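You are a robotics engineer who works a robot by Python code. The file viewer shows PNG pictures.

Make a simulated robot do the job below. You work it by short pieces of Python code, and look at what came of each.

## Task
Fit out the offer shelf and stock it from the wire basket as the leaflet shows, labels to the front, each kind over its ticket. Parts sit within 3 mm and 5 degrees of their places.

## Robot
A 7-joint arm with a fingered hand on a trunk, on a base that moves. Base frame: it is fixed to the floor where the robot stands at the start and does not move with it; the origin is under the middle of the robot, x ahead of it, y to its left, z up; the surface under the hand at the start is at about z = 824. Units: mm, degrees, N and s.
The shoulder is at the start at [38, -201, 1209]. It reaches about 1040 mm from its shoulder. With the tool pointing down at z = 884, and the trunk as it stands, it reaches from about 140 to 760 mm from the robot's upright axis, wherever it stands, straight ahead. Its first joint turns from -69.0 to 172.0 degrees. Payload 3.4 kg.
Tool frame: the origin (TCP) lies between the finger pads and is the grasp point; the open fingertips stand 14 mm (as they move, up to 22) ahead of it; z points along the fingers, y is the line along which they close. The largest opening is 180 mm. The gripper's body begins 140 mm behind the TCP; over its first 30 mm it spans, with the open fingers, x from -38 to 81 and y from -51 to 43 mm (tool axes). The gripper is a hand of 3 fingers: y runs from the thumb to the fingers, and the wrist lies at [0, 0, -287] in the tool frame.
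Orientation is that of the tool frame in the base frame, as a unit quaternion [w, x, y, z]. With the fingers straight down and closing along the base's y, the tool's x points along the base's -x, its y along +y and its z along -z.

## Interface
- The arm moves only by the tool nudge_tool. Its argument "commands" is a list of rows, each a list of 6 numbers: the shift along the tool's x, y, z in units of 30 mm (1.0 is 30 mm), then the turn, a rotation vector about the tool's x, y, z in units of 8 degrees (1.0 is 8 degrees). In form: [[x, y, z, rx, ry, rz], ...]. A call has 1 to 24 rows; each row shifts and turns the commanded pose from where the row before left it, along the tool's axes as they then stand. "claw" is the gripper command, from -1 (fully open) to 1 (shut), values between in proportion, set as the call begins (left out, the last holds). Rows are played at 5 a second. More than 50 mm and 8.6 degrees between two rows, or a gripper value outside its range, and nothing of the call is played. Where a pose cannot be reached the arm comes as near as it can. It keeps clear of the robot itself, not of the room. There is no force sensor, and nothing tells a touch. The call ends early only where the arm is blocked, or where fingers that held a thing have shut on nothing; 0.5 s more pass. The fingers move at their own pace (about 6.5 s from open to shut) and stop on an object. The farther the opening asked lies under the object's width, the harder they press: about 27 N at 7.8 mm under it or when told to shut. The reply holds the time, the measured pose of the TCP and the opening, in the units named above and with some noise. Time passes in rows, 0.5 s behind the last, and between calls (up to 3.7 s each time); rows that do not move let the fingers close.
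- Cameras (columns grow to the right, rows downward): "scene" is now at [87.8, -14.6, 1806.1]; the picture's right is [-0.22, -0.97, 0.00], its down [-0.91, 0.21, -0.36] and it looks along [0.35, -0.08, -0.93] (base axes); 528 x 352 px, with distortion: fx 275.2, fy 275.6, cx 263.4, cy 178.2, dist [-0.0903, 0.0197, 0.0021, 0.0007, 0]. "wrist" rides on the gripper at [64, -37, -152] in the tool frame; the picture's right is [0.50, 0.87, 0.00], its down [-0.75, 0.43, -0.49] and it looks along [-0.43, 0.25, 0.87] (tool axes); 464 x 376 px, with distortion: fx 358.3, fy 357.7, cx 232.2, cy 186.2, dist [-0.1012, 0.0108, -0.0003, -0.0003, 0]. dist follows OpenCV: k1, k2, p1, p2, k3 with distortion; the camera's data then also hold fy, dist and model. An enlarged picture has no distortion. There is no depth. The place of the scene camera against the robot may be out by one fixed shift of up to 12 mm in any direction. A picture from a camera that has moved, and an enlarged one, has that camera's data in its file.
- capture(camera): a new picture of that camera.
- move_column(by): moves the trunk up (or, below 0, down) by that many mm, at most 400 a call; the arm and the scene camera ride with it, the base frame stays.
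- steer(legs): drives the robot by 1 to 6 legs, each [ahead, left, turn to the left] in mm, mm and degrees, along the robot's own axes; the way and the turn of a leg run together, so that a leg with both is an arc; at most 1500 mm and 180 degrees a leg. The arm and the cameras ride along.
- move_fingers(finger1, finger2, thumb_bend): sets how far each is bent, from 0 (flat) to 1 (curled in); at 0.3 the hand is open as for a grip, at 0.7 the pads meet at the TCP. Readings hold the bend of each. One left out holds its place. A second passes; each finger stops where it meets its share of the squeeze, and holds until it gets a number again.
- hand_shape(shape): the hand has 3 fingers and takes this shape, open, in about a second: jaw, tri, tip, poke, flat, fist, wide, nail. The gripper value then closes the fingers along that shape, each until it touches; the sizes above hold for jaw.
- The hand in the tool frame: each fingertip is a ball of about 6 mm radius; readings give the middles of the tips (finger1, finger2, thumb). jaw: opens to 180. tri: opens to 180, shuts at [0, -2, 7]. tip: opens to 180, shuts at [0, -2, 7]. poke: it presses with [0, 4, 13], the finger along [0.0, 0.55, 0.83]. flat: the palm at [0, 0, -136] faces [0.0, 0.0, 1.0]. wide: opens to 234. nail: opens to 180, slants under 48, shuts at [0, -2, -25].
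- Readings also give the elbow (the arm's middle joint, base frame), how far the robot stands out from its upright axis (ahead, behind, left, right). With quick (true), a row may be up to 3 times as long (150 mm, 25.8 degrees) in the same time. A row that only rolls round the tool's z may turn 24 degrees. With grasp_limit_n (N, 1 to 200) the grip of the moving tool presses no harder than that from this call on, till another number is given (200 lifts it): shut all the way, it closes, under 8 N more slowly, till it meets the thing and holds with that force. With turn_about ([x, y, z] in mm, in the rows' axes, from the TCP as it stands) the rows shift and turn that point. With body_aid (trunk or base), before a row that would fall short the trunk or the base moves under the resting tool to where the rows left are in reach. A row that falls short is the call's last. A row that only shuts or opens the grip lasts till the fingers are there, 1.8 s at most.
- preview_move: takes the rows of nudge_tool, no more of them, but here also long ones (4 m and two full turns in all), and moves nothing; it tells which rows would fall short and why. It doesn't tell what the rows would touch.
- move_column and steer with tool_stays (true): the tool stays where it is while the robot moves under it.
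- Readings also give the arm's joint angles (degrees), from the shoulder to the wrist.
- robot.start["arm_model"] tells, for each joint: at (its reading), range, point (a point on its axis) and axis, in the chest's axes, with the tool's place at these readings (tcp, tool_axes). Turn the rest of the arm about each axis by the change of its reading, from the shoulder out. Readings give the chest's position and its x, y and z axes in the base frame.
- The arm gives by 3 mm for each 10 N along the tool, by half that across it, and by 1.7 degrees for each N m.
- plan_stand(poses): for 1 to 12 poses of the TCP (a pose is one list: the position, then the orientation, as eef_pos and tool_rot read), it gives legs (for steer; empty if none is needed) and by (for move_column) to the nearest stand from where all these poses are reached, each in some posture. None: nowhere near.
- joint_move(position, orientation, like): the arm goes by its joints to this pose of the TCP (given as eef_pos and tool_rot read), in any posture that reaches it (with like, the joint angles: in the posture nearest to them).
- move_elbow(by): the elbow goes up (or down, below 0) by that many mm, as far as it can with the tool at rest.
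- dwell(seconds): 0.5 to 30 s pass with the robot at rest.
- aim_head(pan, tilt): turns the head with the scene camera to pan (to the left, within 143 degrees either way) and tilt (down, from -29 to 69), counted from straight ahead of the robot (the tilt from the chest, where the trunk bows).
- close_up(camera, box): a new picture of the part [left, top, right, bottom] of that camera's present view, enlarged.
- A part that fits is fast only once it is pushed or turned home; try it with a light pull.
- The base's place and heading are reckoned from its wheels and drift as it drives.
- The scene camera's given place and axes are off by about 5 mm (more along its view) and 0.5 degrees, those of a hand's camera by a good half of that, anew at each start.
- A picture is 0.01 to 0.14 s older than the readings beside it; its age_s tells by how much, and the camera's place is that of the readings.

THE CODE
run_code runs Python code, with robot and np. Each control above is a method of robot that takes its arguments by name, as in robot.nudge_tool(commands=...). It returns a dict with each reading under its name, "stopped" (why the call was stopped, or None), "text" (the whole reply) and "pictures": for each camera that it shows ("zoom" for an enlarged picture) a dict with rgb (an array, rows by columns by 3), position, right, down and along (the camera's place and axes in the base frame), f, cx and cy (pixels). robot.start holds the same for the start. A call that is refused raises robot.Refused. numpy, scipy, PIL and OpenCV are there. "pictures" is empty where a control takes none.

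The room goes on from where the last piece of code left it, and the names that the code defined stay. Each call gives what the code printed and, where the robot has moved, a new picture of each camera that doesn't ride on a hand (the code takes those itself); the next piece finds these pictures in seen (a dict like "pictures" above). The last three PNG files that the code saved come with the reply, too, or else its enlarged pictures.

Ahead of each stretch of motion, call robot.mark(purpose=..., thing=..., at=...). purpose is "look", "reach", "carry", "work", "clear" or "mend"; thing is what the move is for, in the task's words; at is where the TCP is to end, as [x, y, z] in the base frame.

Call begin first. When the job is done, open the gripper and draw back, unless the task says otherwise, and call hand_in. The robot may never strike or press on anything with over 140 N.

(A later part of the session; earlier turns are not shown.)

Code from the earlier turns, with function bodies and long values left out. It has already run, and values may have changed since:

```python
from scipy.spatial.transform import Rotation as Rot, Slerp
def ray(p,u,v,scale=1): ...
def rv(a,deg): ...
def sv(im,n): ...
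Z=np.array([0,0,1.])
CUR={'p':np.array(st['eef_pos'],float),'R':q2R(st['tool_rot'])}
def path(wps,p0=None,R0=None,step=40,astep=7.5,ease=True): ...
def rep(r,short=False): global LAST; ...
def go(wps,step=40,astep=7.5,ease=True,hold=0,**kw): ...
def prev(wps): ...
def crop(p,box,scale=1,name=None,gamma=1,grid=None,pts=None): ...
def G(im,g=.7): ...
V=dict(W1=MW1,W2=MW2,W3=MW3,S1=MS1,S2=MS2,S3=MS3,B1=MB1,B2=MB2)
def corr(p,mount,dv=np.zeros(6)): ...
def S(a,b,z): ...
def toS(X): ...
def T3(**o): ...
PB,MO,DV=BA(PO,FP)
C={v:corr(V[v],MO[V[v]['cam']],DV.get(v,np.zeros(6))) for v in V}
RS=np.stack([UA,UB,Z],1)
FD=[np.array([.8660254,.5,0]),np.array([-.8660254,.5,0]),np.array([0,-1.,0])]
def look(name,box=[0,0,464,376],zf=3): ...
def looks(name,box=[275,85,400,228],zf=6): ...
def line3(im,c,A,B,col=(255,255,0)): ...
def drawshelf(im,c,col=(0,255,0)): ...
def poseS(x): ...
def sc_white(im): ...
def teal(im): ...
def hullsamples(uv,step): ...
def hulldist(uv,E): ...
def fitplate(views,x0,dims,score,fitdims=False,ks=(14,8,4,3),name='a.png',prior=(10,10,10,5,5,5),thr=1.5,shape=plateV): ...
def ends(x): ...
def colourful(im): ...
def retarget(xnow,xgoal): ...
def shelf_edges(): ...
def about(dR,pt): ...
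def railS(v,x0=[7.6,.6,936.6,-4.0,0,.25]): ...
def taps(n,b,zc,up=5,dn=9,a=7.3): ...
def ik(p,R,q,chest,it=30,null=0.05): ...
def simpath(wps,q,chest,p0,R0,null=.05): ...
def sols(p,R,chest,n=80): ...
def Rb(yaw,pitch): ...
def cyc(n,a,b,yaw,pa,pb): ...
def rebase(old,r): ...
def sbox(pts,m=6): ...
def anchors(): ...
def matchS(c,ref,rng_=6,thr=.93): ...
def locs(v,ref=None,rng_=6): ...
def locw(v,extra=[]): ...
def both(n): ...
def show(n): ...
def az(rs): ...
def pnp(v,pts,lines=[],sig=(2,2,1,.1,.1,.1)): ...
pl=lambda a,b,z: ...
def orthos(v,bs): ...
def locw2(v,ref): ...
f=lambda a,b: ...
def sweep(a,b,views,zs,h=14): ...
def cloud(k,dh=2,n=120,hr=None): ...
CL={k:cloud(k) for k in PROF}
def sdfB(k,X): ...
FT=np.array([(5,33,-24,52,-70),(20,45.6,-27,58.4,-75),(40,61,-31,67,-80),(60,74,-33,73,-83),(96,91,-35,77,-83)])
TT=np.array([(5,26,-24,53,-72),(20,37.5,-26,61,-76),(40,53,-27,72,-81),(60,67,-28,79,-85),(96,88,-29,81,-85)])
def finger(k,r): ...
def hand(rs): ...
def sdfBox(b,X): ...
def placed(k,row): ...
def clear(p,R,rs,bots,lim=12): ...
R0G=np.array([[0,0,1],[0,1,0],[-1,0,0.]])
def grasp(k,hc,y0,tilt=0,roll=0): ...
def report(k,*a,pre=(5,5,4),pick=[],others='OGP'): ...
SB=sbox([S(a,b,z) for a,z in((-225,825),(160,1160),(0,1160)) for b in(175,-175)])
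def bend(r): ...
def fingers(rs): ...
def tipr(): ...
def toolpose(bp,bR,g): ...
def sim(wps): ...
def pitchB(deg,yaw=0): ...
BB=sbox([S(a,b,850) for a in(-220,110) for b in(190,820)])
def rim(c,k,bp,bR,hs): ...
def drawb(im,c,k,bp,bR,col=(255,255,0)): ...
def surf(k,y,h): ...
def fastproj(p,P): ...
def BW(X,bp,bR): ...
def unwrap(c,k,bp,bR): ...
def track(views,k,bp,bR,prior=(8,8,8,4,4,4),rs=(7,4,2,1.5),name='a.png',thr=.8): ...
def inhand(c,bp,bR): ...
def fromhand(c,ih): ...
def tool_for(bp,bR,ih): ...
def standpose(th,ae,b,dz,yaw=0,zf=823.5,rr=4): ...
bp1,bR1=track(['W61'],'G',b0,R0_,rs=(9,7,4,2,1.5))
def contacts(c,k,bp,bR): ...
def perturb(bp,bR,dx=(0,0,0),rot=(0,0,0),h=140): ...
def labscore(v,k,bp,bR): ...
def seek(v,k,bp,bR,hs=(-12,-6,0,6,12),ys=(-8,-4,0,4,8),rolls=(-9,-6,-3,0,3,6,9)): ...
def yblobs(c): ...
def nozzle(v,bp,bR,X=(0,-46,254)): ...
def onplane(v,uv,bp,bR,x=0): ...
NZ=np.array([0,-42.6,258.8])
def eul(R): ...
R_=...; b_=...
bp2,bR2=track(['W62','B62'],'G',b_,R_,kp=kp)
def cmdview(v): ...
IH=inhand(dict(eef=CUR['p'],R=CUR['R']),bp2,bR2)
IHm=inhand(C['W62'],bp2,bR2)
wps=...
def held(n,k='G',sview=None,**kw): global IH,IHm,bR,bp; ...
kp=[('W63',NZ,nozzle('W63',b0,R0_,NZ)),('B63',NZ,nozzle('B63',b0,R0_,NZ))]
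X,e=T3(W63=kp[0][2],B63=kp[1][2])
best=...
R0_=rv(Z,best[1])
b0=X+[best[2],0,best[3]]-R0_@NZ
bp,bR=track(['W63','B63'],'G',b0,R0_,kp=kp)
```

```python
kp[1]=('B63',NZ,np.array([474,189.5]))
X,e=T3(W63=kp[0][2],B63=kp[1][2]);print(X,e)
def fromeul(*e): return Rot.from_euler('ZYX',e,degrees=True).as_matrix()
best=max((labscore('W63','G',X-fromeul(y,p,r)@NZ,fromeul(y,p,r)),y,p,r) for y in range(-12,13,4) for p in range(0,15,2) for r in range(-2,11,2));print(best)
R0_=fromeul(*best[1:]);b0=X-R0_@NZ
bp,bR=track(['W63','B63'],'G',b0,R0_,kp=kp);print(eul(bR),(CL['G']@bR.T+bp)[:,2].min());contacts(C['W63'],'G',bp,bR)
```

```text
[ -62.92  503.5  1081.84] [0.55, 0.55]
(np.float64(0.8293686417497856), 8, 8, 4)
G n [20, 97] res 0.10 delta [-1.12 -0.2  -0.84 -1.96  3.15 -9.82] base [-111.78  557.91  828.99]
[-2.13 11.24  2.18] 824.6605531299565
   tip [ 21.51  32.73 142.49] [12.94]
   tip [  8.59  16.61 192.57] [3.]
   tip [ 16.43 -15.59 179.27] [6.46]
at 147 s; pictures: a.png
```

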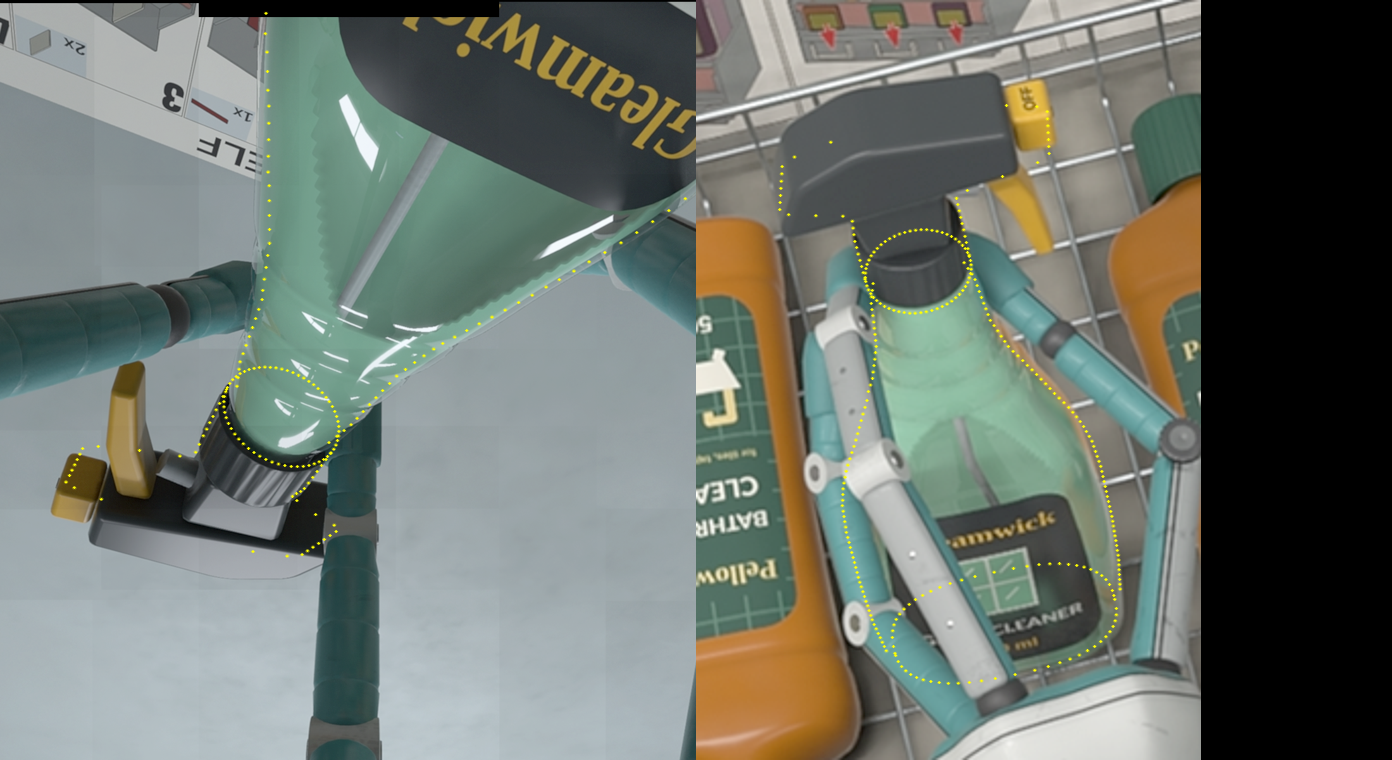

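```python
IHm=inhand(C['W63'],bp,bR)
neck=bp+bR@[0,0,186];goal=np.array([-112.2,558,823.5+186]);d=goal-neck;print(d)
pt=CUR['p']+RS@d
robot.mark(purpose='mend',thing='glass cleaner bottle',at=pt.round(0).tolist())
go([(pt,None)],step=9,hold=1)
c=look('W64');looks('B64',BB)
b0,R0_=np.array([-112.2,558,823.5]),rv(Z,-2)
kp=[(v,NZ,nozzle(v,b0,R0_,NZ)) for v in('W64','B64')]
print(T3(W64=kp[0][2],B64=kp[1][2]))
bp,bR=track(['W64','B64'],'G',b0,R0_,kp=kp,rs=(9,7,4,2,1.5));print(eul(bR),(CL['G']@bR.T+bp)[:,2].min());contacts(c,'G',bp,bR)
```

```text
[-36.36   8.49  -1.79]
t 148.9 pos [457.6, 213.0, 1001.1] err [ 0.71 -0.01 -0.85] aerr [-0.36 -0.11  0.21] w 46.5 stop None
   q [45.9, 22.5, -115.7, 104.1, -57.6, -97.3, 28.8] tips [[41.0, 24.3, 7.3], [-12.8, 13.9, 8.2], [-0.5, -22.6, 6.2]] elbow [163.9, -105.7, 1075.5] chest [-34.2, 262.2, 1341.1]
  nozzle W64 d 4.1 area 202 [315.1  863.73]
  nozzle B64 d 11.7 area 467 [473.13 287.46]
(array([-123.14,  518.22, 1076.73]), [1.55, 1.55])
G n [0, 140] res 0.08 delta [ 1.72  1.41 -0.87  0.17 -0.76 -7.28] base [-109.28  559.6   822.63]
[-9.28 -0.73  0.24] 822.3107226197155
   tip [  7.63  34.72 141.4 ] [7.99]
   tip [  8.84  17.51 193.41] [4.08]
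   tip [ 16.15 -16.4  176.56] [6.53]
at 149 s; pictures: scene, a.png
```

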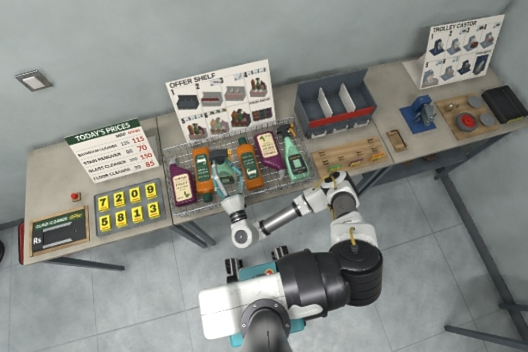

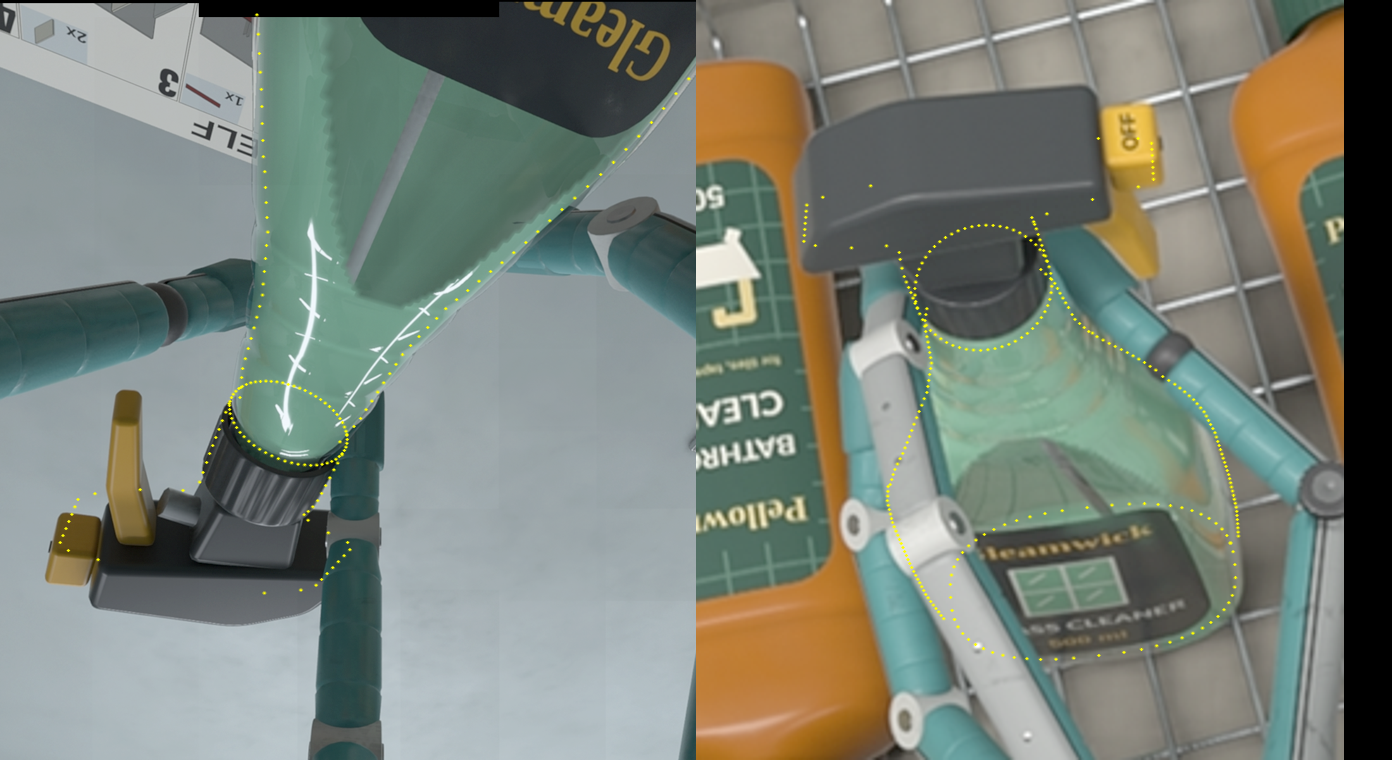

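```python
bp,bR=track(['W64','B64'],'G',bp,rv(Z,-9),kp=kp[:1],prior=(8,8,2,.1,.1,6),name=None);print(eul(bR))
def pinch(k,hl,hr=None,roll=30,tilt=0,x=0):
    hr=hl if hr is None else hr
    R=rv([0,1,0],tilt)@rv([1,0,0],roll)@R0G
    ys=np.arange(80,0,-.1);tips=[]
    for s,h in((1,hl),(-1,hr)):
        X=np.c_[0*ys+x,s*ys,0*ys+h];tips.append(X[np.argmax(sdfB(k,X)<6)])
    d1,dt=R@FD[0],R@FD[2]
    r1,rt=np.linalg.lstsq(np.c_[d1,-dt],tips[0]-tips[1],rcond=None)[0]
    return tips[0]-d1*r1-R@[0,0,7.3],R,np.array([r1,96,rt]),np.array(tips)
g=pinch('G',92,roll=21,x=-1);print(g)
pn=bR.T@(toS(C['W64']['eef'])-bp);Rn=bR.T@RS.T@C['W64']['R'];print(pn,Rot.from_matrix(Rn@R0G.T).as_rotvec(degrees=True))
def selfclear(k,p,R,rs):
    X,rad,ids=hand(rs);d=sdfB(k,X@R.T+p)-rad;return [round(float(d[ids//100==i].min()),1) for i in range(4)]
print('now',selfclear('G',pn,Rn,tipr()))
ro=[52,55,76]
for t in(.3,.6,1): print('open',selfclear('G',pn,Rn,tipr()*(1-t)+t*np.array(ro)))
mid=(np.array([-6,20,160.]),rv([1,0,0],12)@R0G)
for p,R in path([mid,(g[0],g[1])],pn,Rn,step=8,astep=3,ease=False): print(p,selfclear('G',p,R,ro))
for row in 'rf':
    print(row,clear(g[0]+placed('G',row)[1],g[1],ro,{o+'r':placed(o,'r') for o in 'OGP'} if row=='f' else {},lim=25))
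print(FT,TT)
wp=[toolpose(bp,bR,mid),toolpose(bp,bR,g)]+[toolpose(np.array(x,float),np.eye(3),g) for x in [(-90,540,900),(-50,450,965),(20,200,975),(100,20,975),(114,0,960),(116,0,878)]]
sim(wp);prev(wp)
```

```text
G n [7, 143] res 0.07 delta [-1.74 -0.13  1.61  0.25 -0.52  0.21] base [-110.2   559.86  824.24]
[-8.79 -0.47  0.33]
(array([ -8.3 ,  17.16, 117.05]), array([[ 0.  ,  0.  ,  1.  ],
       [ 0.36,  0.93,  0.  ],
       [-0.93,  0.36,  0.  ]]), array([39.81, 96.  , 69.91]), array([[ -1. ,  48.1,  92. ],
       [ -1. , -48.1,  92. ]]))
[  4.89   4.09 176.83] [ 7.47 -3.53 13.25]
now [-2.4, -9.0, -0.7, 90.1]
open [-2.0, -6.1, 13.5, 90.1]
open [-1.7, -2.9, 27.4, 90.1]
open [-1.3, -1.1, 44.5, 90.1]
[  2.79   7.16 173.58] [2.0, 2.2, 39.2, 92.2]
[  0.69  10.22 170.34] [4.9, 5.4, 34.2, 94.6]
[ -1.41  13.29 167.09] [7.3, 8.8, 29.4, 97.1]
[ -3.51  16.36 163.85] [9.8, 12.1, 24.8, 99.8]
[ -5.61  19.43 160.6 ] [12.4, 14.4, 20.4, 102.6]
[ -6.32  19.6  153.99] [11.8, 13.3, 17.0, 102.5]
[ -6.72  19.12 146.6 ] [10.5, 11.4, 13.6, 101.9]
[ -7.11  18.63 139.21] [9.6, 9.6, 10.4, 101.4]
[ -7.51  18.14 131.83] [8.9, 7.1, 7.7, 100.9]
[ -7.9   17.65 124.44] [8.8, 4.5, 5.7, 100.6]
[ -8.3   17.16 117.05] [8.7, 1.9, 4.5, 100.4]
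r [(0.5, 'divL', 11), (2.3, 'divR', 210), (17.5, 'rail', 10)]
f [(1.3, 'divL', 2), (5.9, 'divR', 205), (16.3, 'rail', 5)]
[[  5.   33.  -24.   52.  -70. ]
 [ 20.   45.6 -27.   58.4 -75. ]
 [ 40.   61.  -31.   67.  -80. ]
 [ 60.   74.  -33.   73.  -83. ]
 [ 96.   91.  -35.   77.  -83. ]] [[  5.   26.  -24.   53.  -72. ]
 [ 20.   37.5 -26.   61.  -76. ]
 [ 40.   53.  -27.   72.  -81. ]
 [ 60.   67.  -28.   79.  -85. ]
 [ 96.   88.  -29.   81.  -85. ]]
0          [  39.   12. -109.   97.  -52. -107.   28.] err 0.0 worst 0.0 elbow [-367.  271. 1035.]
1          [  35.   12. -109.   91.  -54. -104.   41.] err 0.0 worst 0.0 elbow [-386.  273. 1021.]
2          [  43.   22. -109.  108.  -53.  -98.   35.] err 0.0 worst 0.0 elbow [-357.  204. 1066.]
3          [  51.   37. -106.  121.  -49.  -91.   35.] err 0.0 worst 0.0 elbow [-361.  112. 1128.]
4          [  60.   71. -104.  112.  -56.  -57.   63.] err 0.0 worst 0.0 elbow [-484.  -24. 1254.]
5          [  67.   74. -101.   83.  -81.  -34.  101.] err 0.0 worst 0.0 elbow [-492.  -32. 1279.]
6          [  67.   71. -101.   76.  -86.  -34.  108.] err 0.0 worst 0.0 elbow [-477.  -26. 1273.]
7          [  60.   63. -104.   64.  -89.  -42.  114.] err 0.0 worst 0.0 elbow [-444.   -4. 1234.]
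every row is in reach
fingertips at the last pose, as now bent (base frame): [[597.0, -322.0, 967.0], [594.0, -350.0, 1014.0], [588.0, -378.0, 989.0]]
at 149 s; pictures: scene
```

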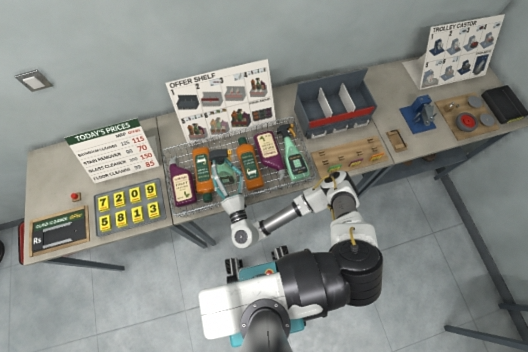

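```python
for roll,tilt,ro in [(21,8,[50,60,77]),(22,8,[51,64,76]),(23,10,[52,66,74])]:
    g=pinch('G',92,roll=roll,tilt=tilt,x=-1.5);print(roll,tilt,g[0],g[2])
    print('open',selfclear('G',pn,Rn,ro))
    mid=(np.array([-5,19,160.]),rv([0,1,0],3)@rv([1,0,0],12)@R0G)
    print([selfclear('G',p,R,ro)[:3] for p,R in path([mid,(g[0],g[1])],pn,Rn,step=10,astep=4,ease=False)])
    for row in 'rf':
        print(row,clear(g[0]+placed('G',row)[1],g[1],ro,{o+'r':placed(o,'r') for o in 'OGP'} if row=='f' else {},lim=25))
```

```text
21 8 [ -5.24  17.16 117.82] [39.81 96.   69.91]
open [-1.8, -4.0, 45.2, 90.1]
[[1.9, -0.4, 39.1], [4.8, 2.9, 33.4], [7.5, 6.6, 28.1], [10.3, 10.4, 23.0], [10.0, 13.4, 18.6], [8.5, 11.0, 14.2], [7.7, 9.2, 10.3], [7.2, 5.9, 7.4], [7.2, 2.9, 5.5]]
r [(2.6, 'divL', 2), (7.7, 'divR', 201)]
f [(2.6, 'divL', 2), (7.7, 'divR', 201), (22.7, 'rail', 5)]
22 8 [ -5.16  15.31 118.39] [41.61 96.   68.39]
open [-1.5, -6.1, 44.5, 90.1]
[[2.2, -3.0, 38.4], [5.1, 0.8, 32.8], [7.8, 4.1, 27.4], [10.6, 7.7, 22.3], [10.3, 12.9, 18.0], [8.7, 11.0, 13.9], [7.7, 8.0, 10.3], [7.0, 4.7, 7.6], [6.8, 0.9, 6.0]]
r [(3.0, 'divL', 2), (7.4, 'divR', 201)]
f [(3.0, 'divL', 2), (7.4, 'divR', 201), (23.8, 'rail', 5)]
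23 10 [ -4.15  13.44 118.99] [43.4  96.   66.85]
open [-1.3, -8.2, 43.0, 90.1]
[[2.4, -4.1, 37.0], [5.3, -0.3, 31.4], [8.0, 2.9, 25.9], [10.9, 6.5, 20.8], [10.7, 11.3, 16.7], [8.9, 10.5, 12.8], [7.7, 6.8, 9.5], [6.8, 3.5, 7.0], [6.3, -1.8, 5.7]]
r [(3.9, 'divL', 2), (7.6, 'divR', 201)]
f [(3.9, 'divL', 2), (7.6, 'divR', 201)]
at 149 s; pictures: none, as the robot has not moved
```

```python
g=pinch('G',92,roll=20,tilt=8,x=-1.5);print(g[0],g[2])
ro=[49,51,79]
mid=(np.array([-5,20,160.]),rv([0,1,0],3)@rv([1,0,0],12)@R0G)
bRu=rv(Z,eul(bR)[0]);bpu=np.array([*(bp+bR@[0,0,80])[:2],823.8])
wp=[toolpose(bpu,bRu,mid),toolpose(bpu,bRu,g)]
robot.mark(purpose='mend',thing='glass cleaner bottle',at=wp[-1][0].round(0).tolist())
fingers(ro)
go(wp,step=15,astep=5)
c=look('W65');looks('B65',BB)
kp=[('W65',NZ,nozzle('W65',bpu,bRu,NZ))]
bp,bR=track(['W65','B65'],'G',bpu,bRu,kp=kp,rs=(9,7,4,2,1.5));print(eul(bR));contacts(c,'G',bp,bR)
```

```text
[ -5.33  19.   117.2 ] [37.99 96.   71.4 ]
t 150.0 pos [456.6, 212.9, 999.8] err [-0.29 -0.11 -2.15] aerr [0.14 0.05 0.08] w 99.7 stop None
   bend [0.5, 0.5, 0.37] r [51.55 51.39 80.  ] [[44.8, 25.5, 7.0], [-44.1, 26.4, 6.8], [0.6, -80.0, 7.3]]
t 152.0 pos [451.3, 230.8, 939.6] err [ 0.27 -0.71 -1.4 ] aerr [-0.18 -0.06  0.05] w 99.7 stop None
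   q [27.6, 13.6, -96.8, 96.6, -55.0, -96.9, 30.1] tips [[44.8, 26.2, 7.3], [-45.1, 26.1, 7.5], [0.6, -80.0, 7.3]] elbow [97.7, -27.9, 1001.8] chest [-33.6, 262.6, 1341.2]
  nozzle W65 d 4.1 area 132 [ 315.69 1120.02]
G n [40, 157] res 0.09 delta [ 0.16  0.37  0.31  0.15 -0.33  0.39] base [-110.25  560.11  824.12]
[-8.4  -0.31  0.19]
   tip [-3.73 58.38 80.91] [15.2]
   tip [  8.3   28.05 164.68] [9.85]
   tip [ -3.81 -56.5   86.9 ] [13.85]
at 152 s; pictures: scene, a.png
```

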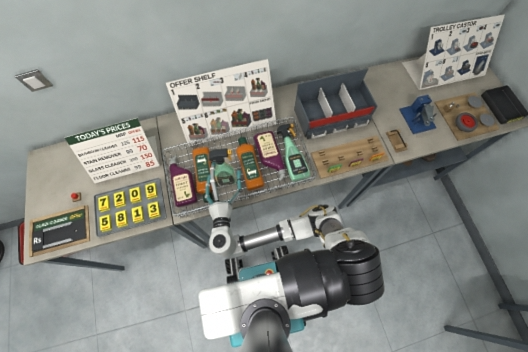

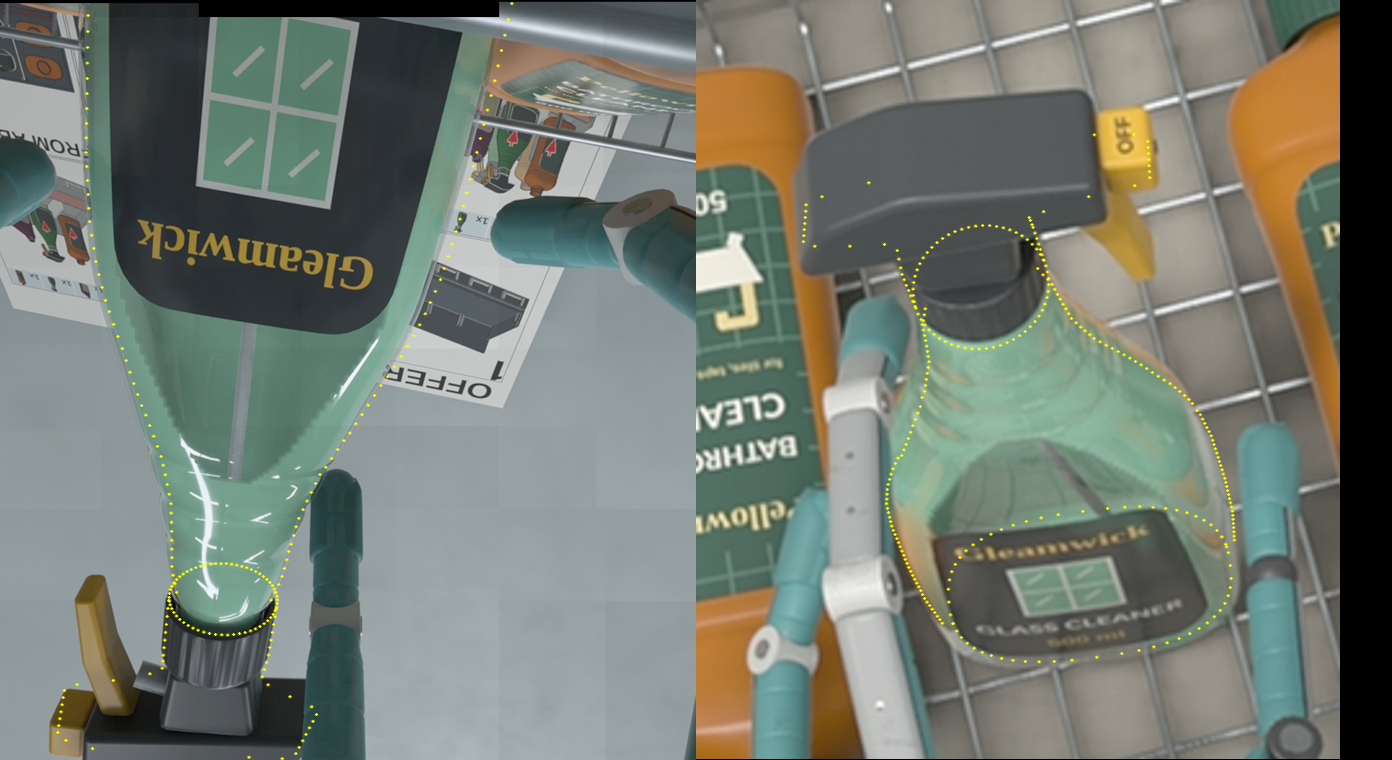

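```python
def fing(f1=None,f2=None,th=None):
    kw={n:bend(v) for n,v in(('finger1',f1),('finger2',f2),('thumb_bend',th)) if v is not None}
    r=robot.move_fingers(**kw);rep(r);print('   r',tipr());return r
fing(f1=28,th=64)
IHm=inhand(C['W65'],bp,bR)
looks('B66',BB);held('W66',sview='B66')
```

```text
t 153.4 pos [451.2, 231.1, 939.2] err [ 0.17 -0.41 -1.8 ] aerr [-0.07  0.03 -0.03] w 71.9 stop None
   q [27.6, 13.5, -96.8, 96.6, -55.0, -96.9, 30.0] tips [[26.0, 15.5, 9.0], [-45.1, 26.1, 7.5], [0.6, -66.9, 8.2]] elbow [92.9, -28.4, 1001.7] chest [-33.4, 262.5, 1341.2]
   r [30.27 52.11 66.9 ]
  nozzle W66 d 6.5 area 125 [ 310.03 1111.09]
G n [91, 167] res 0.12 delta [ 1.87  0.16  1.4   0.97  0.49 -0.8 ] base [-109.43  562.19  825.11]
  eul [-9.24  0.4   1.09] lowest 824.4 r [30.27 52.11 66.9 ]
   tip [-2.62 41.54 92.6 ] [-0.9]
   tip [  5.27  28.82 162.92] [9.37]
   tip [ -3.4  -44.65  90.37] [2.45]
at 153 s; pictures: scene, a.png
```

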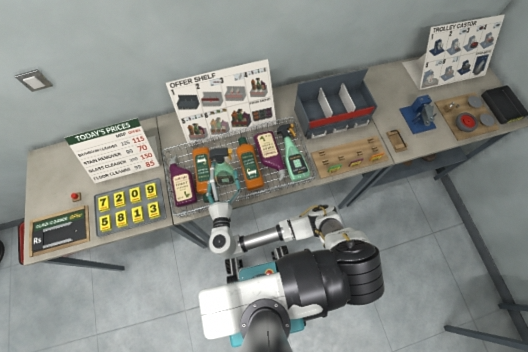

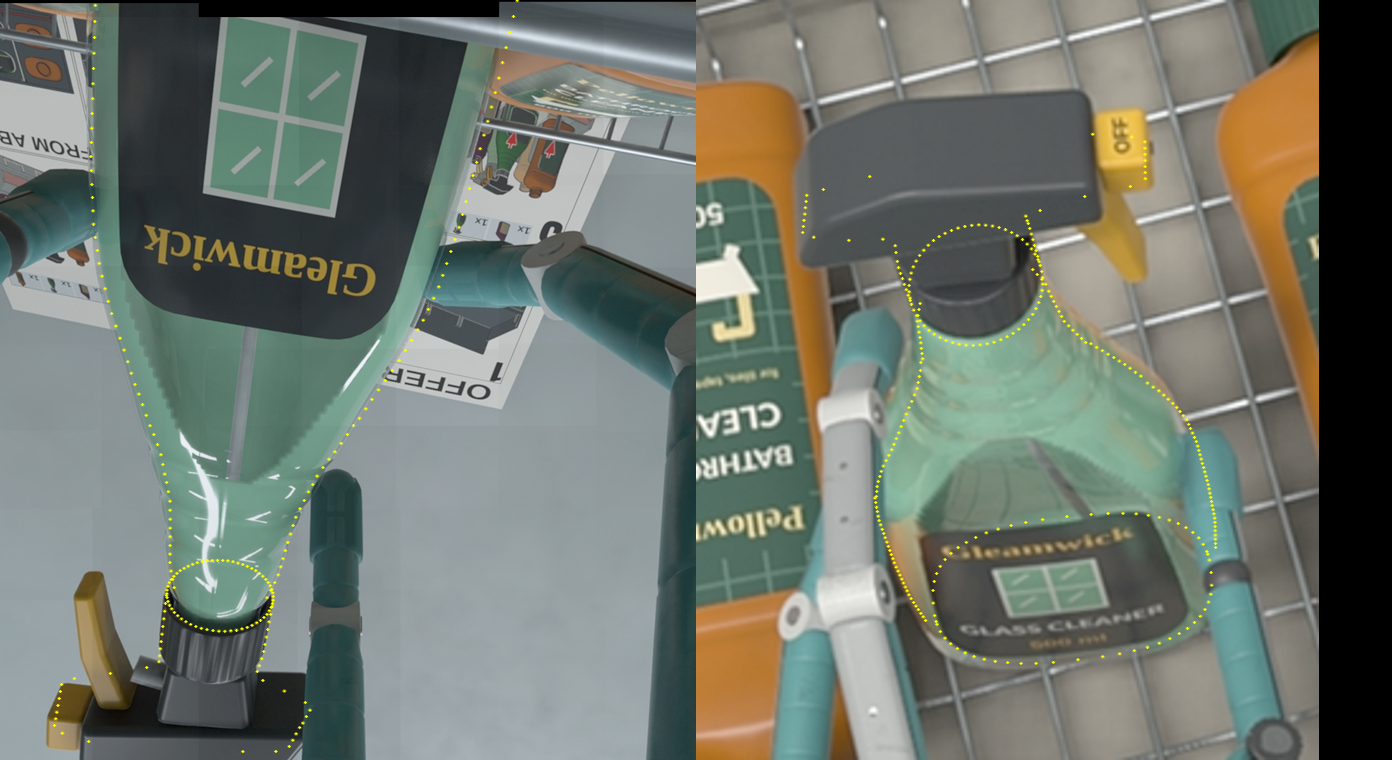

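```python
fing(f1=23,th=58)
held('W67')
```

```text
t 154.3 pos [451.5, 230.9, 939.2] err [ 0.47 -0.61 -1.8 ] aerr [-0.15  0.02  0.05] w 71.7 stop None
   q [27.6, 13.6, -96.8, 96.6, -55.0, -96.8, 30.0] tips [[23.3, 15.0, 7.9], [-45.1, 26.1, 7.5], [0.2, -69.4, 5.3]] elbow [98.4, -29.8, 997.7] chest [-33.3, 262.5, 1341.2]
   r [27.68 52.11 69.4 ]
  nozzle W67 d 9.9 area 134 [ 262.59 1127.63]
G n [94] res 0.04 delta [-2.32 -3.74  0.05  1.74  0.58 -2.64] base [-112.19  560.89  825.25]
  eul [-11.8    1.27   2.64] lowest 823.4 r [27.68 52.11 69.4 ]
   tip [-3.79 44.26 93.7 ] [2.42]
   tip [  4.38  35.22 161.91] [15.07]
   tip [ -2.64 -43.25  91.41] [1.2]
at 154 s; pictures: scene, a.png
```

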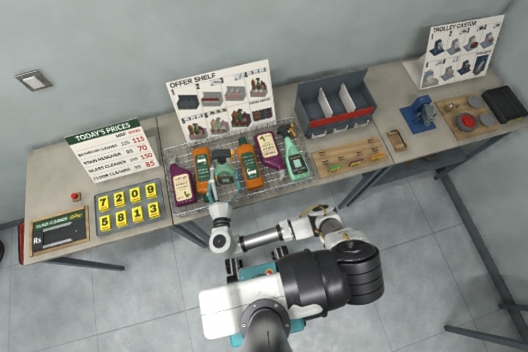

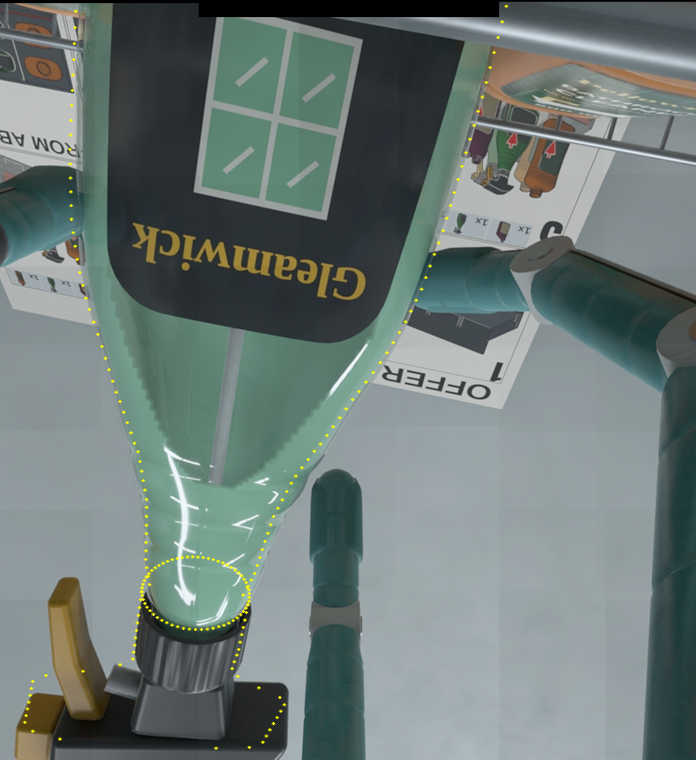

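```python
robot.mark(purpose='carry',thing='glass cleaner bottle',at=tool_for(*placed('G','r')[1:],IH)[0].round(0).tolist())
go([tool_for(np.array([-110,559,836.]),fromeul(-10,1,2),IH),tool_for(np.array([-102,553,856.]),fromeul(-6,0,0),IH)],step=12,astep=3,hold=1)
held('W68')
```

```text
t 155.6 pos [457.0, 227.0, 969.1] err [ 0.06 -1.03 -1.58] aerr [-0.24 -0.06 -0.08] w 71.7 stop None
   q [31.2, 18.0, -98.5, 103.4, -54.5, -93.9, 25.6] tips [[23.7, 14.1, 7.8], [-45.1, 26.1, 7.5], [0.0, -70.7, 4.8]] elbow [104.7, -61.9, 1016.6] chest [-33.0, 261.6, 1341.0]
  nozzle W68 d 4.1 area 132 [ 261.63 1108.4 ]
G n [93] res 0.04 delta [-0.44 -1.   -1.06  0.28  1.31 -0.01] base [-104.37  551.25  855.24]
  eul [-6.13  1.31  0.2 ] lowest 854.7 r [27.57 52.11 70.7 ]
   tip [-3.7  44.56 93.93] [2.72]
   tip [  3.01  36.44 162.97] [16.38]
   tip [ -2.82 -43.52  92.38] [1.39]
at 156 s; pictures: scene, a.png
```

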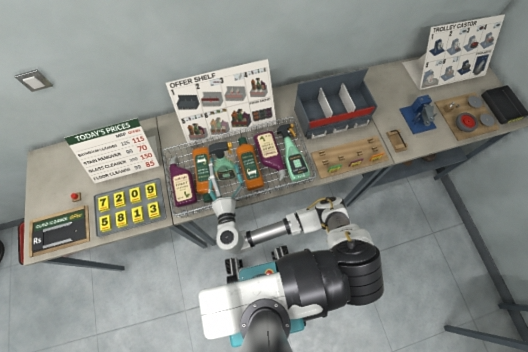

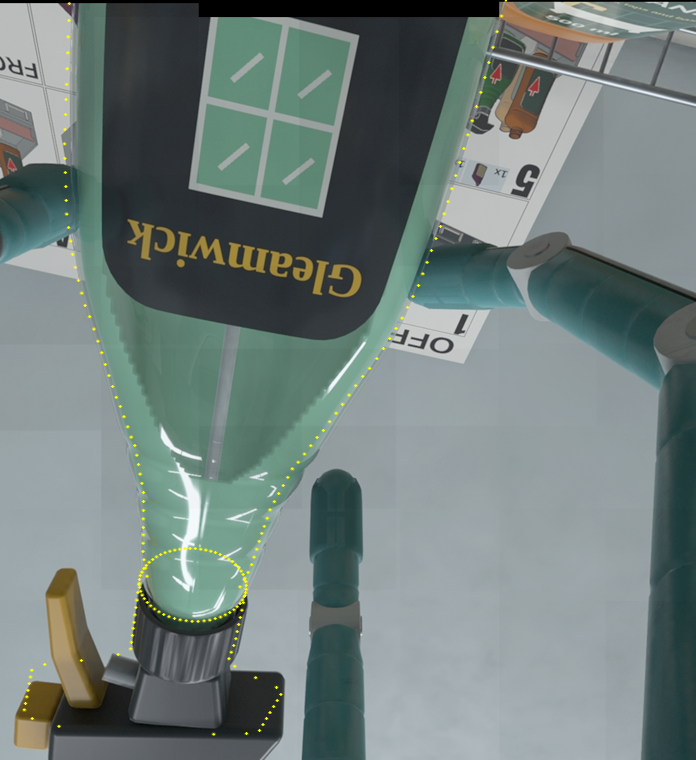

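```python
c=looks('S68',SB);print(c['rgb'].shape)
sv(G(crop(c,[0,0,c['rgb'].shape[1],700],2)['rgb']),'a.png')
```

```text
(966, 742, 3)
at 156 s; pictures: a.png
```

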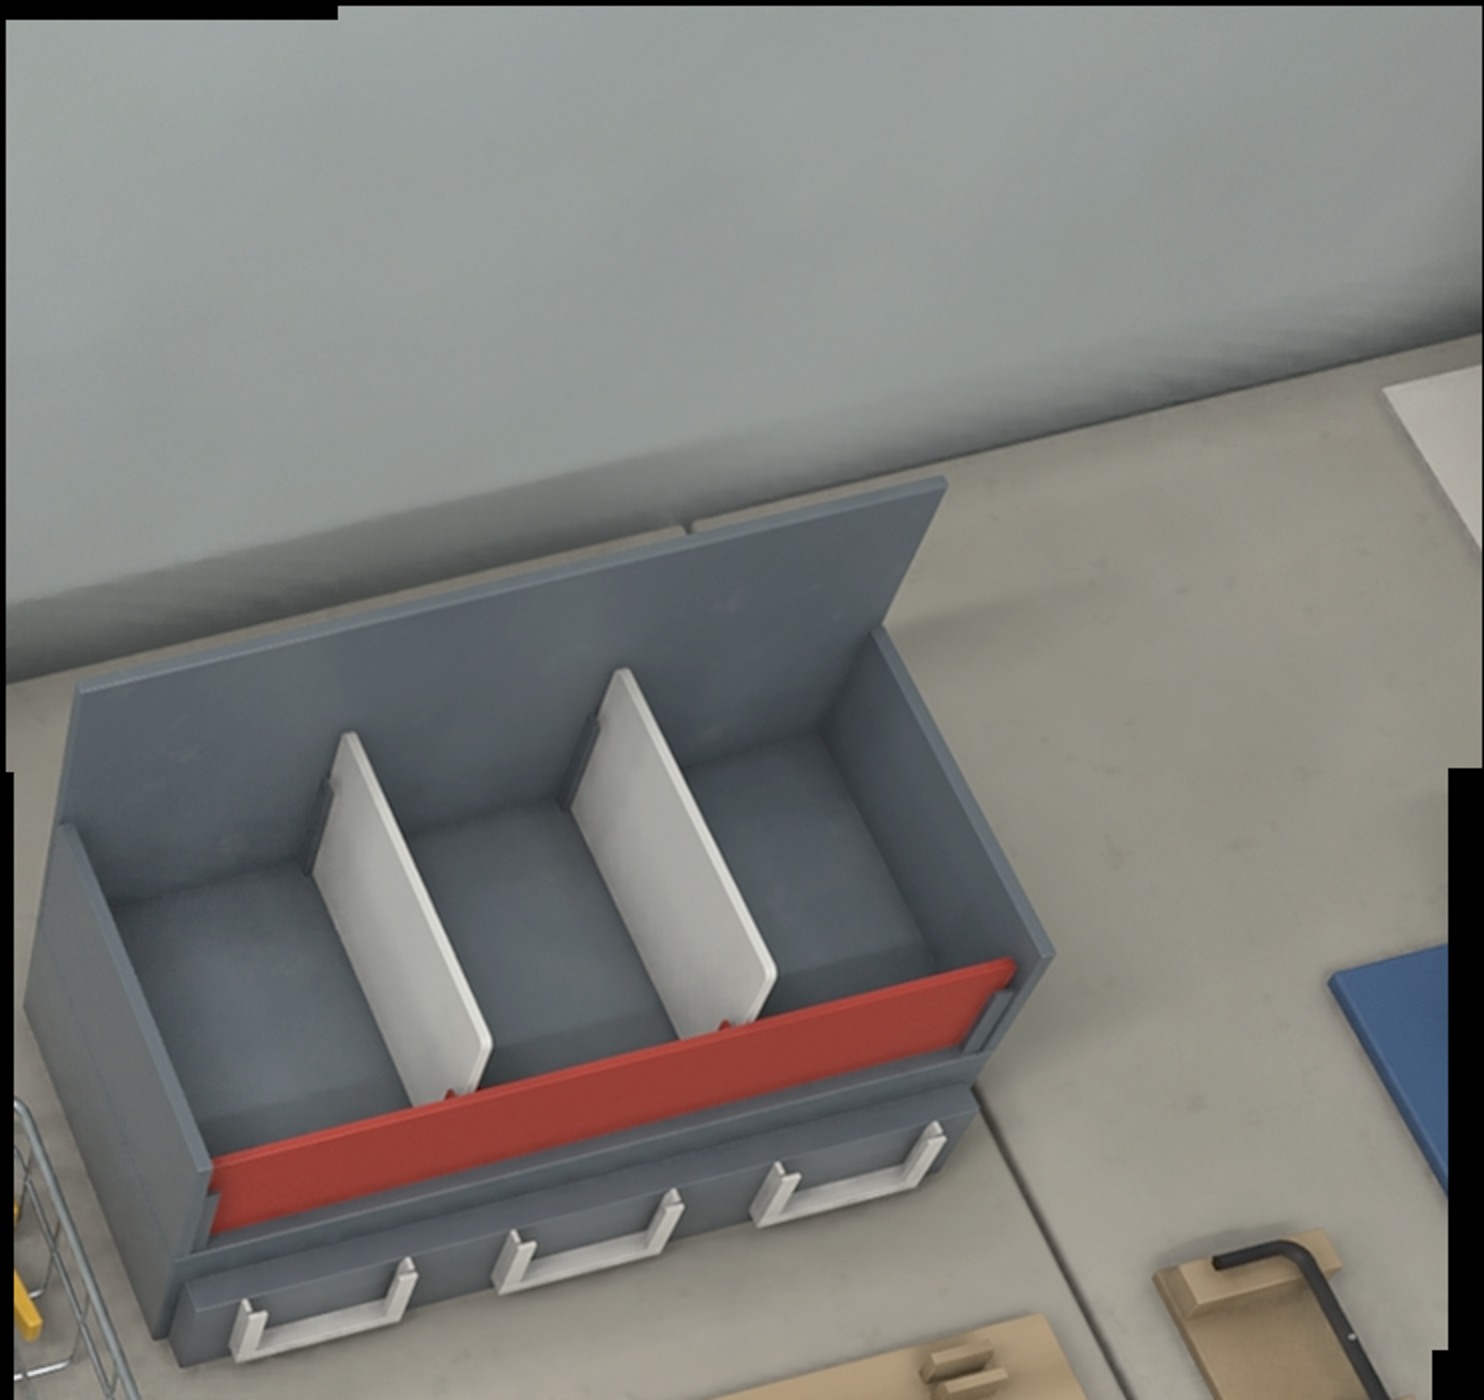

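```python
print(PB)
pts=[("S(D,Wo,Hb)",(76,693)),("S(D,-Wo,Hb)",(948,485)),("S(0,-Wo,Hs)",(1055,953)),("S(0,Wo,Hs)",(198,1172)),("S(D,Wo,Hs)",(60,827)),("S(D,-Wo,Hs)",(883,626)),("S(0,Wo,Hd)",(175,1259)),("S(0,-Wo,Hd)",(994,1054))]
pts=[(e,((x+.5)/2-.5,(y+.5)/2-.5)) for e,(x,y) in pts]
ln=[("S(20,53.2,953.3)","S(140,53.2,953.3)",(421/2,886/2)),("S(20,-53.2,953.3)","S(140,-53.2,953.3)",(699/2,818/2))]
c=C['S68']=corr(V['S68'],MO['scene'])
for e,o in pts:
    X=eval(e,dict(PB,S=S));o_,d=ray(c,*o);Y=o_+d*(X[2]-o_[2])/d[2];print(e,toS(Y)-toS(X))
q=crop(c,[0,220,560,700],2.6);im=G(q['rgb']).copy();drawshelf(im,q)
for s in(1,-1): line3(im,q,S(15,s*53.2,953.3),S(150,s*53.2,953.3),(255,0,255))
sv(im,'a.png')
```

```text
{'sx': np.float64(476.0493996874873), 'sy': np.float64(-358.04116248420206), 'sw': np.float64(-8.639076757599348), 'zt': np.float64(820.6846017441495), 'Wi': np.float64(157.83397529283613), 'Wo': np.float64(163.12263947696633), 'Hs': np.float64(939.3112608512882), 'Hb': np.float64(1008.6406464974526), 'Hd': np.float64(879.9623911725117), 'D': np.float64(154.0933153556428), 'tb': np.float64(5.259294067984262), 'La': np.float64(-13.906971306642331), 'Wl': np.float64(157.1340167773147), 'Hl': np.float64(863.2101950601898), 'bc': np.float64(53.13872867282474), 'Hc': np.float64(929.5548939886679), 'co': np.float64(6.215898601070333), 'ci': np.float64(3.549132319222873), 'cbo': np.float64(6.026772568283628), 'cbi': np.float64(2.5347707130107873), 'cd': np.float64(6.432733514744245), 'asl': np.float64(8.068326067710494), 'Hp': np.float64(915.9385364687405), 'pi_': np.float64(4.000849235143209), 'pd': np.float64(7.335713446110785), 'hp': np.float64(106.37718642198112), 'ha': np.float64(-22.761877493036646), 'hz': np.float64(863.2248682519078), 'hwo': np.float64(33.14633268522747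), 'hwi': np.float64(26.16356205126383), 'hba': np.float64(-22.877809464220604), 'hbz': np.float64(831.1316861485869), 'tx': np.float64(326.9988855582236), 'ty': np.float64(-335.0640811131009), 'tw': np.float64(-8.677798519482224), 'tz': np.float64(827.2256957726657), 'tL': np.float64(164.89826810561556), 'tD': np.float64(64.6575430174245)}
S(D,Wo,Hb) [0.07 1.63 0.  ]
S(D,-Wo,Hb) [-1.97  0.63  0.  ]
S(0,-Wo,Hs) [-3.02  2.27  0.  ]
S(0,Wo,Hs) [-1.79  1.8  -0.  ]
S(D,Wo,Hs) [-2.38  0.67  0.  ]
S(D,-Wo,Hs) [-3.72  1.2   0.  ]
S(0,Wo,Hd) [-1.07  1.46 -0.  ]
S(0,-Wo,Hd) [-4.85  3.19 -0.  ]
at 156 s; pictures: a.png
```

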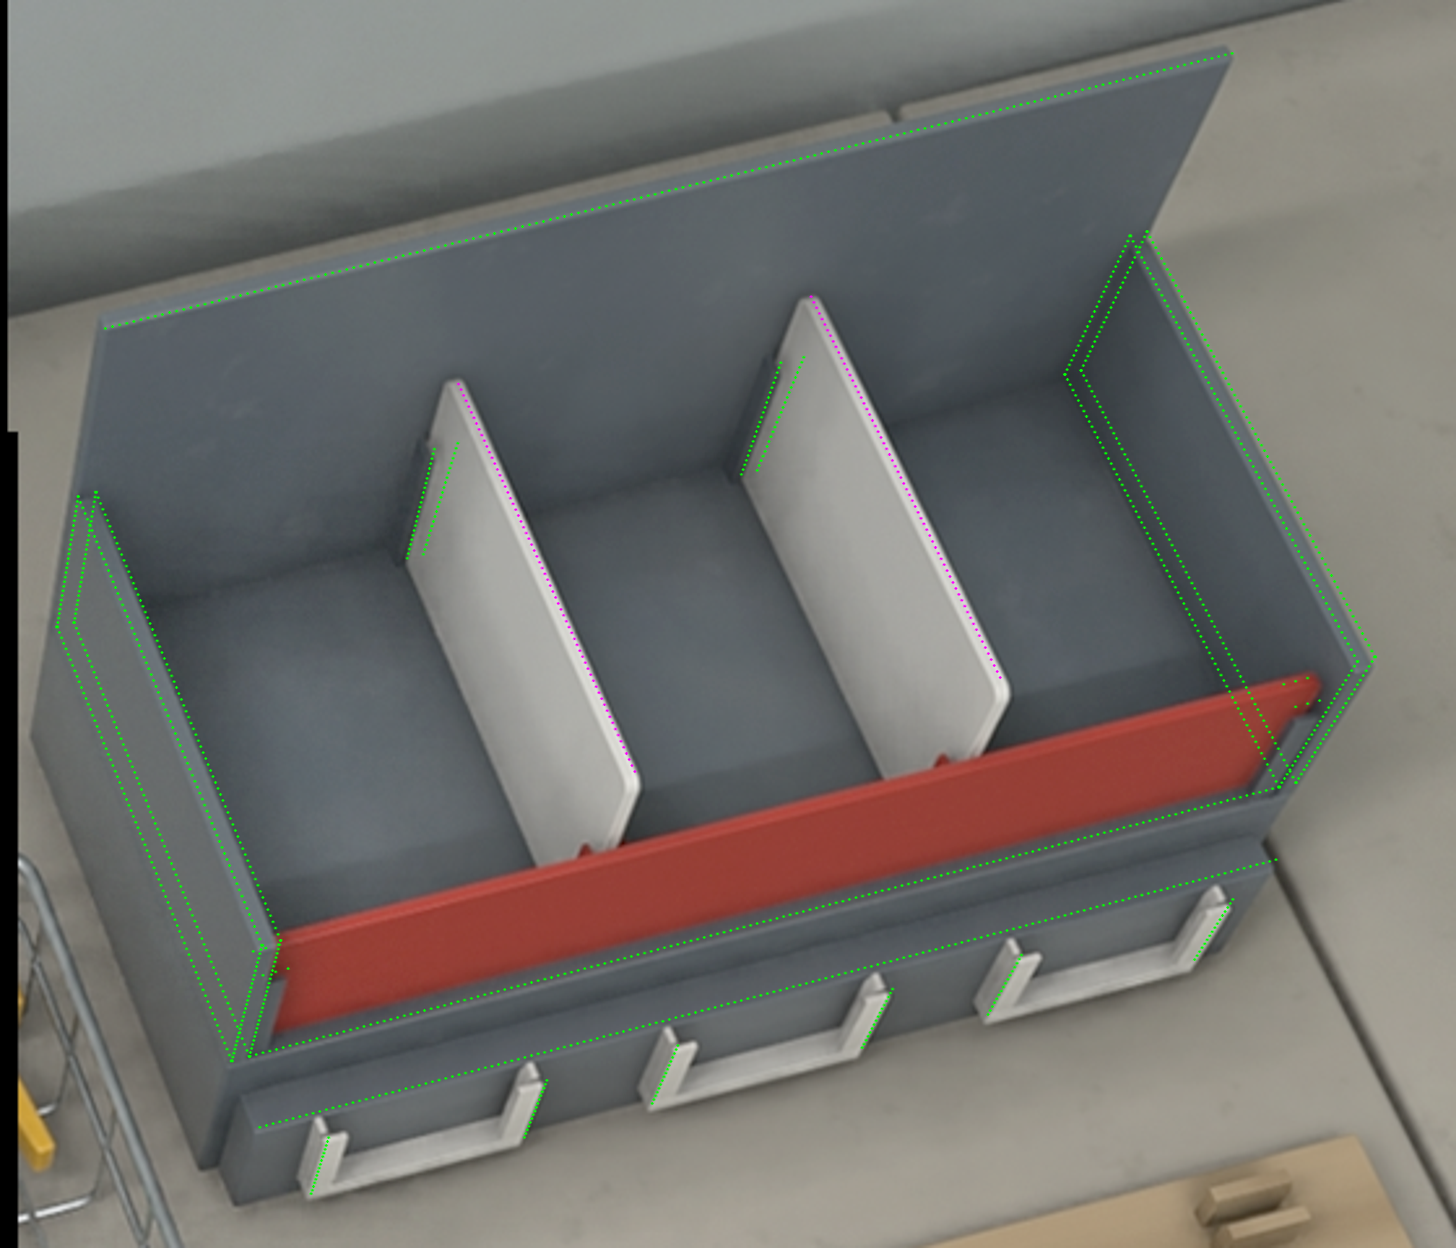

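```python
pnp('S68',pts[:6]+[(e.replace('Hd','878'),o) for e,o in pts[6:]],ln,sig=(3,3,1.5,.1,.1,.15));SREF='S68'
OFF=np.array([-2,1.6,0.5])
I3=np.eye(3)
wp=[tool_for(np.array(x,float),fromeul(y,0,0),IH) for x,y in [((-88,530,900),-4),((-55,440,955),-2),((-15,310,975),0),((35,170,978),0),((95,35,976),0),((110,7,970),0),((114,1.6,958),0)]]
go(wp,step=42,hold=1)
looks('S69',SB);locs('S69');held('W69')
sv(G(C['S69']['rgb']),'b.png')
```

```text
Traceback (most recent call last):
  File "code103", line 2, in <module>
    pnp('S68',pts[:6]+[(e.replace('Hd','878'),o) for e,o in pts[6:]],ln,sig=(3,3,1.5,.1,.1,.15));SREF='S68'
    ~~~^^^^^^^^^^^^^^^^^^^^^^^^^^^^^^^^^^^^^^^^^^^^^^^^^^^^^^^^^^^^^^^^^^^^^^^^^^^^^^^^^^^^^^^^^
  File "code57", line 10, in pnp
    s=least_squares(f,np.zeros(6),loss='soft_l1');DV[v]=s.x;C[v]=corr(V[v],M,s.x);print('pnp',v,s.x,'res',s.fun[:-6]*1.2,'eef',toS(C[v]['eef']),'cmd',toS(V[v]['cmd'][0]))
                                                                                                                                                          ~~~~^^^^^^^
KeyError: 'cmd'
at 156 s; pictures: none, as the robot has not moved
```

```python
print(DV['S68']);SREF='S68'
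OFF=np.array([-2,1.6,0.5])
I3=np.eye(3)
wp=[tool_for(np.array(x,float),fromeul(y,0,0),IH) for x,y in [((-88,530,900),-4),((-55,440,955),-2),((-15,310,975),0),((35,170,978),0),((95,35,976),0),((110,7,970),0),((114,1.6,958),0)]]
go(wp,step=42,hold=1)
looks('S69',SB);sv(G(C['S69']['rgb']),'b.png');held('W69');locs('S69')
```

```text
[ 0.02 -1.87 -0.2  -0.06  0.01  0.18]
t 160.5 pos [585.8, -347.0, 1074.6] err [0.8 0.4 1.4] aerr [-0.08  0.09 -0.12] w 71.7 stop None
   q [53.5, 73.7, -78.5, 79.6, -95.6, -19.9, 106.1] tips [[23.3, 12.4, 7.0], [-45.1, 26.1, 7.5], [0.0, -70.7, 4.8]] elbow [-21.8, -309.4, 1262.0] chest [-33.7, 255.0, 1339.6]
  nozzle W69 d 0.4 area 218 [ 263.87 1110.2 ]
G n [93] res 0.03 delta [-0.02  0.03  0.57 -0.09  0.01  0.28] base [114.38   3.29 961.08]
  eul [ 0.35  0.19 -0.1 ] lowest 961.0 r [26.38 52.11 70.7 ]
   tip [-4.2  42.76 93.4 ] [1.05]
   tip [  3.2   36.27 162.47] [16.09]
   tip [ -3.01 -43.55  91.74] [1.44]
loc S69 13 shift px [-0.95  2.35] res 0.0976900206827338
at 161 s; pictures: scene, b.png, a.png
```

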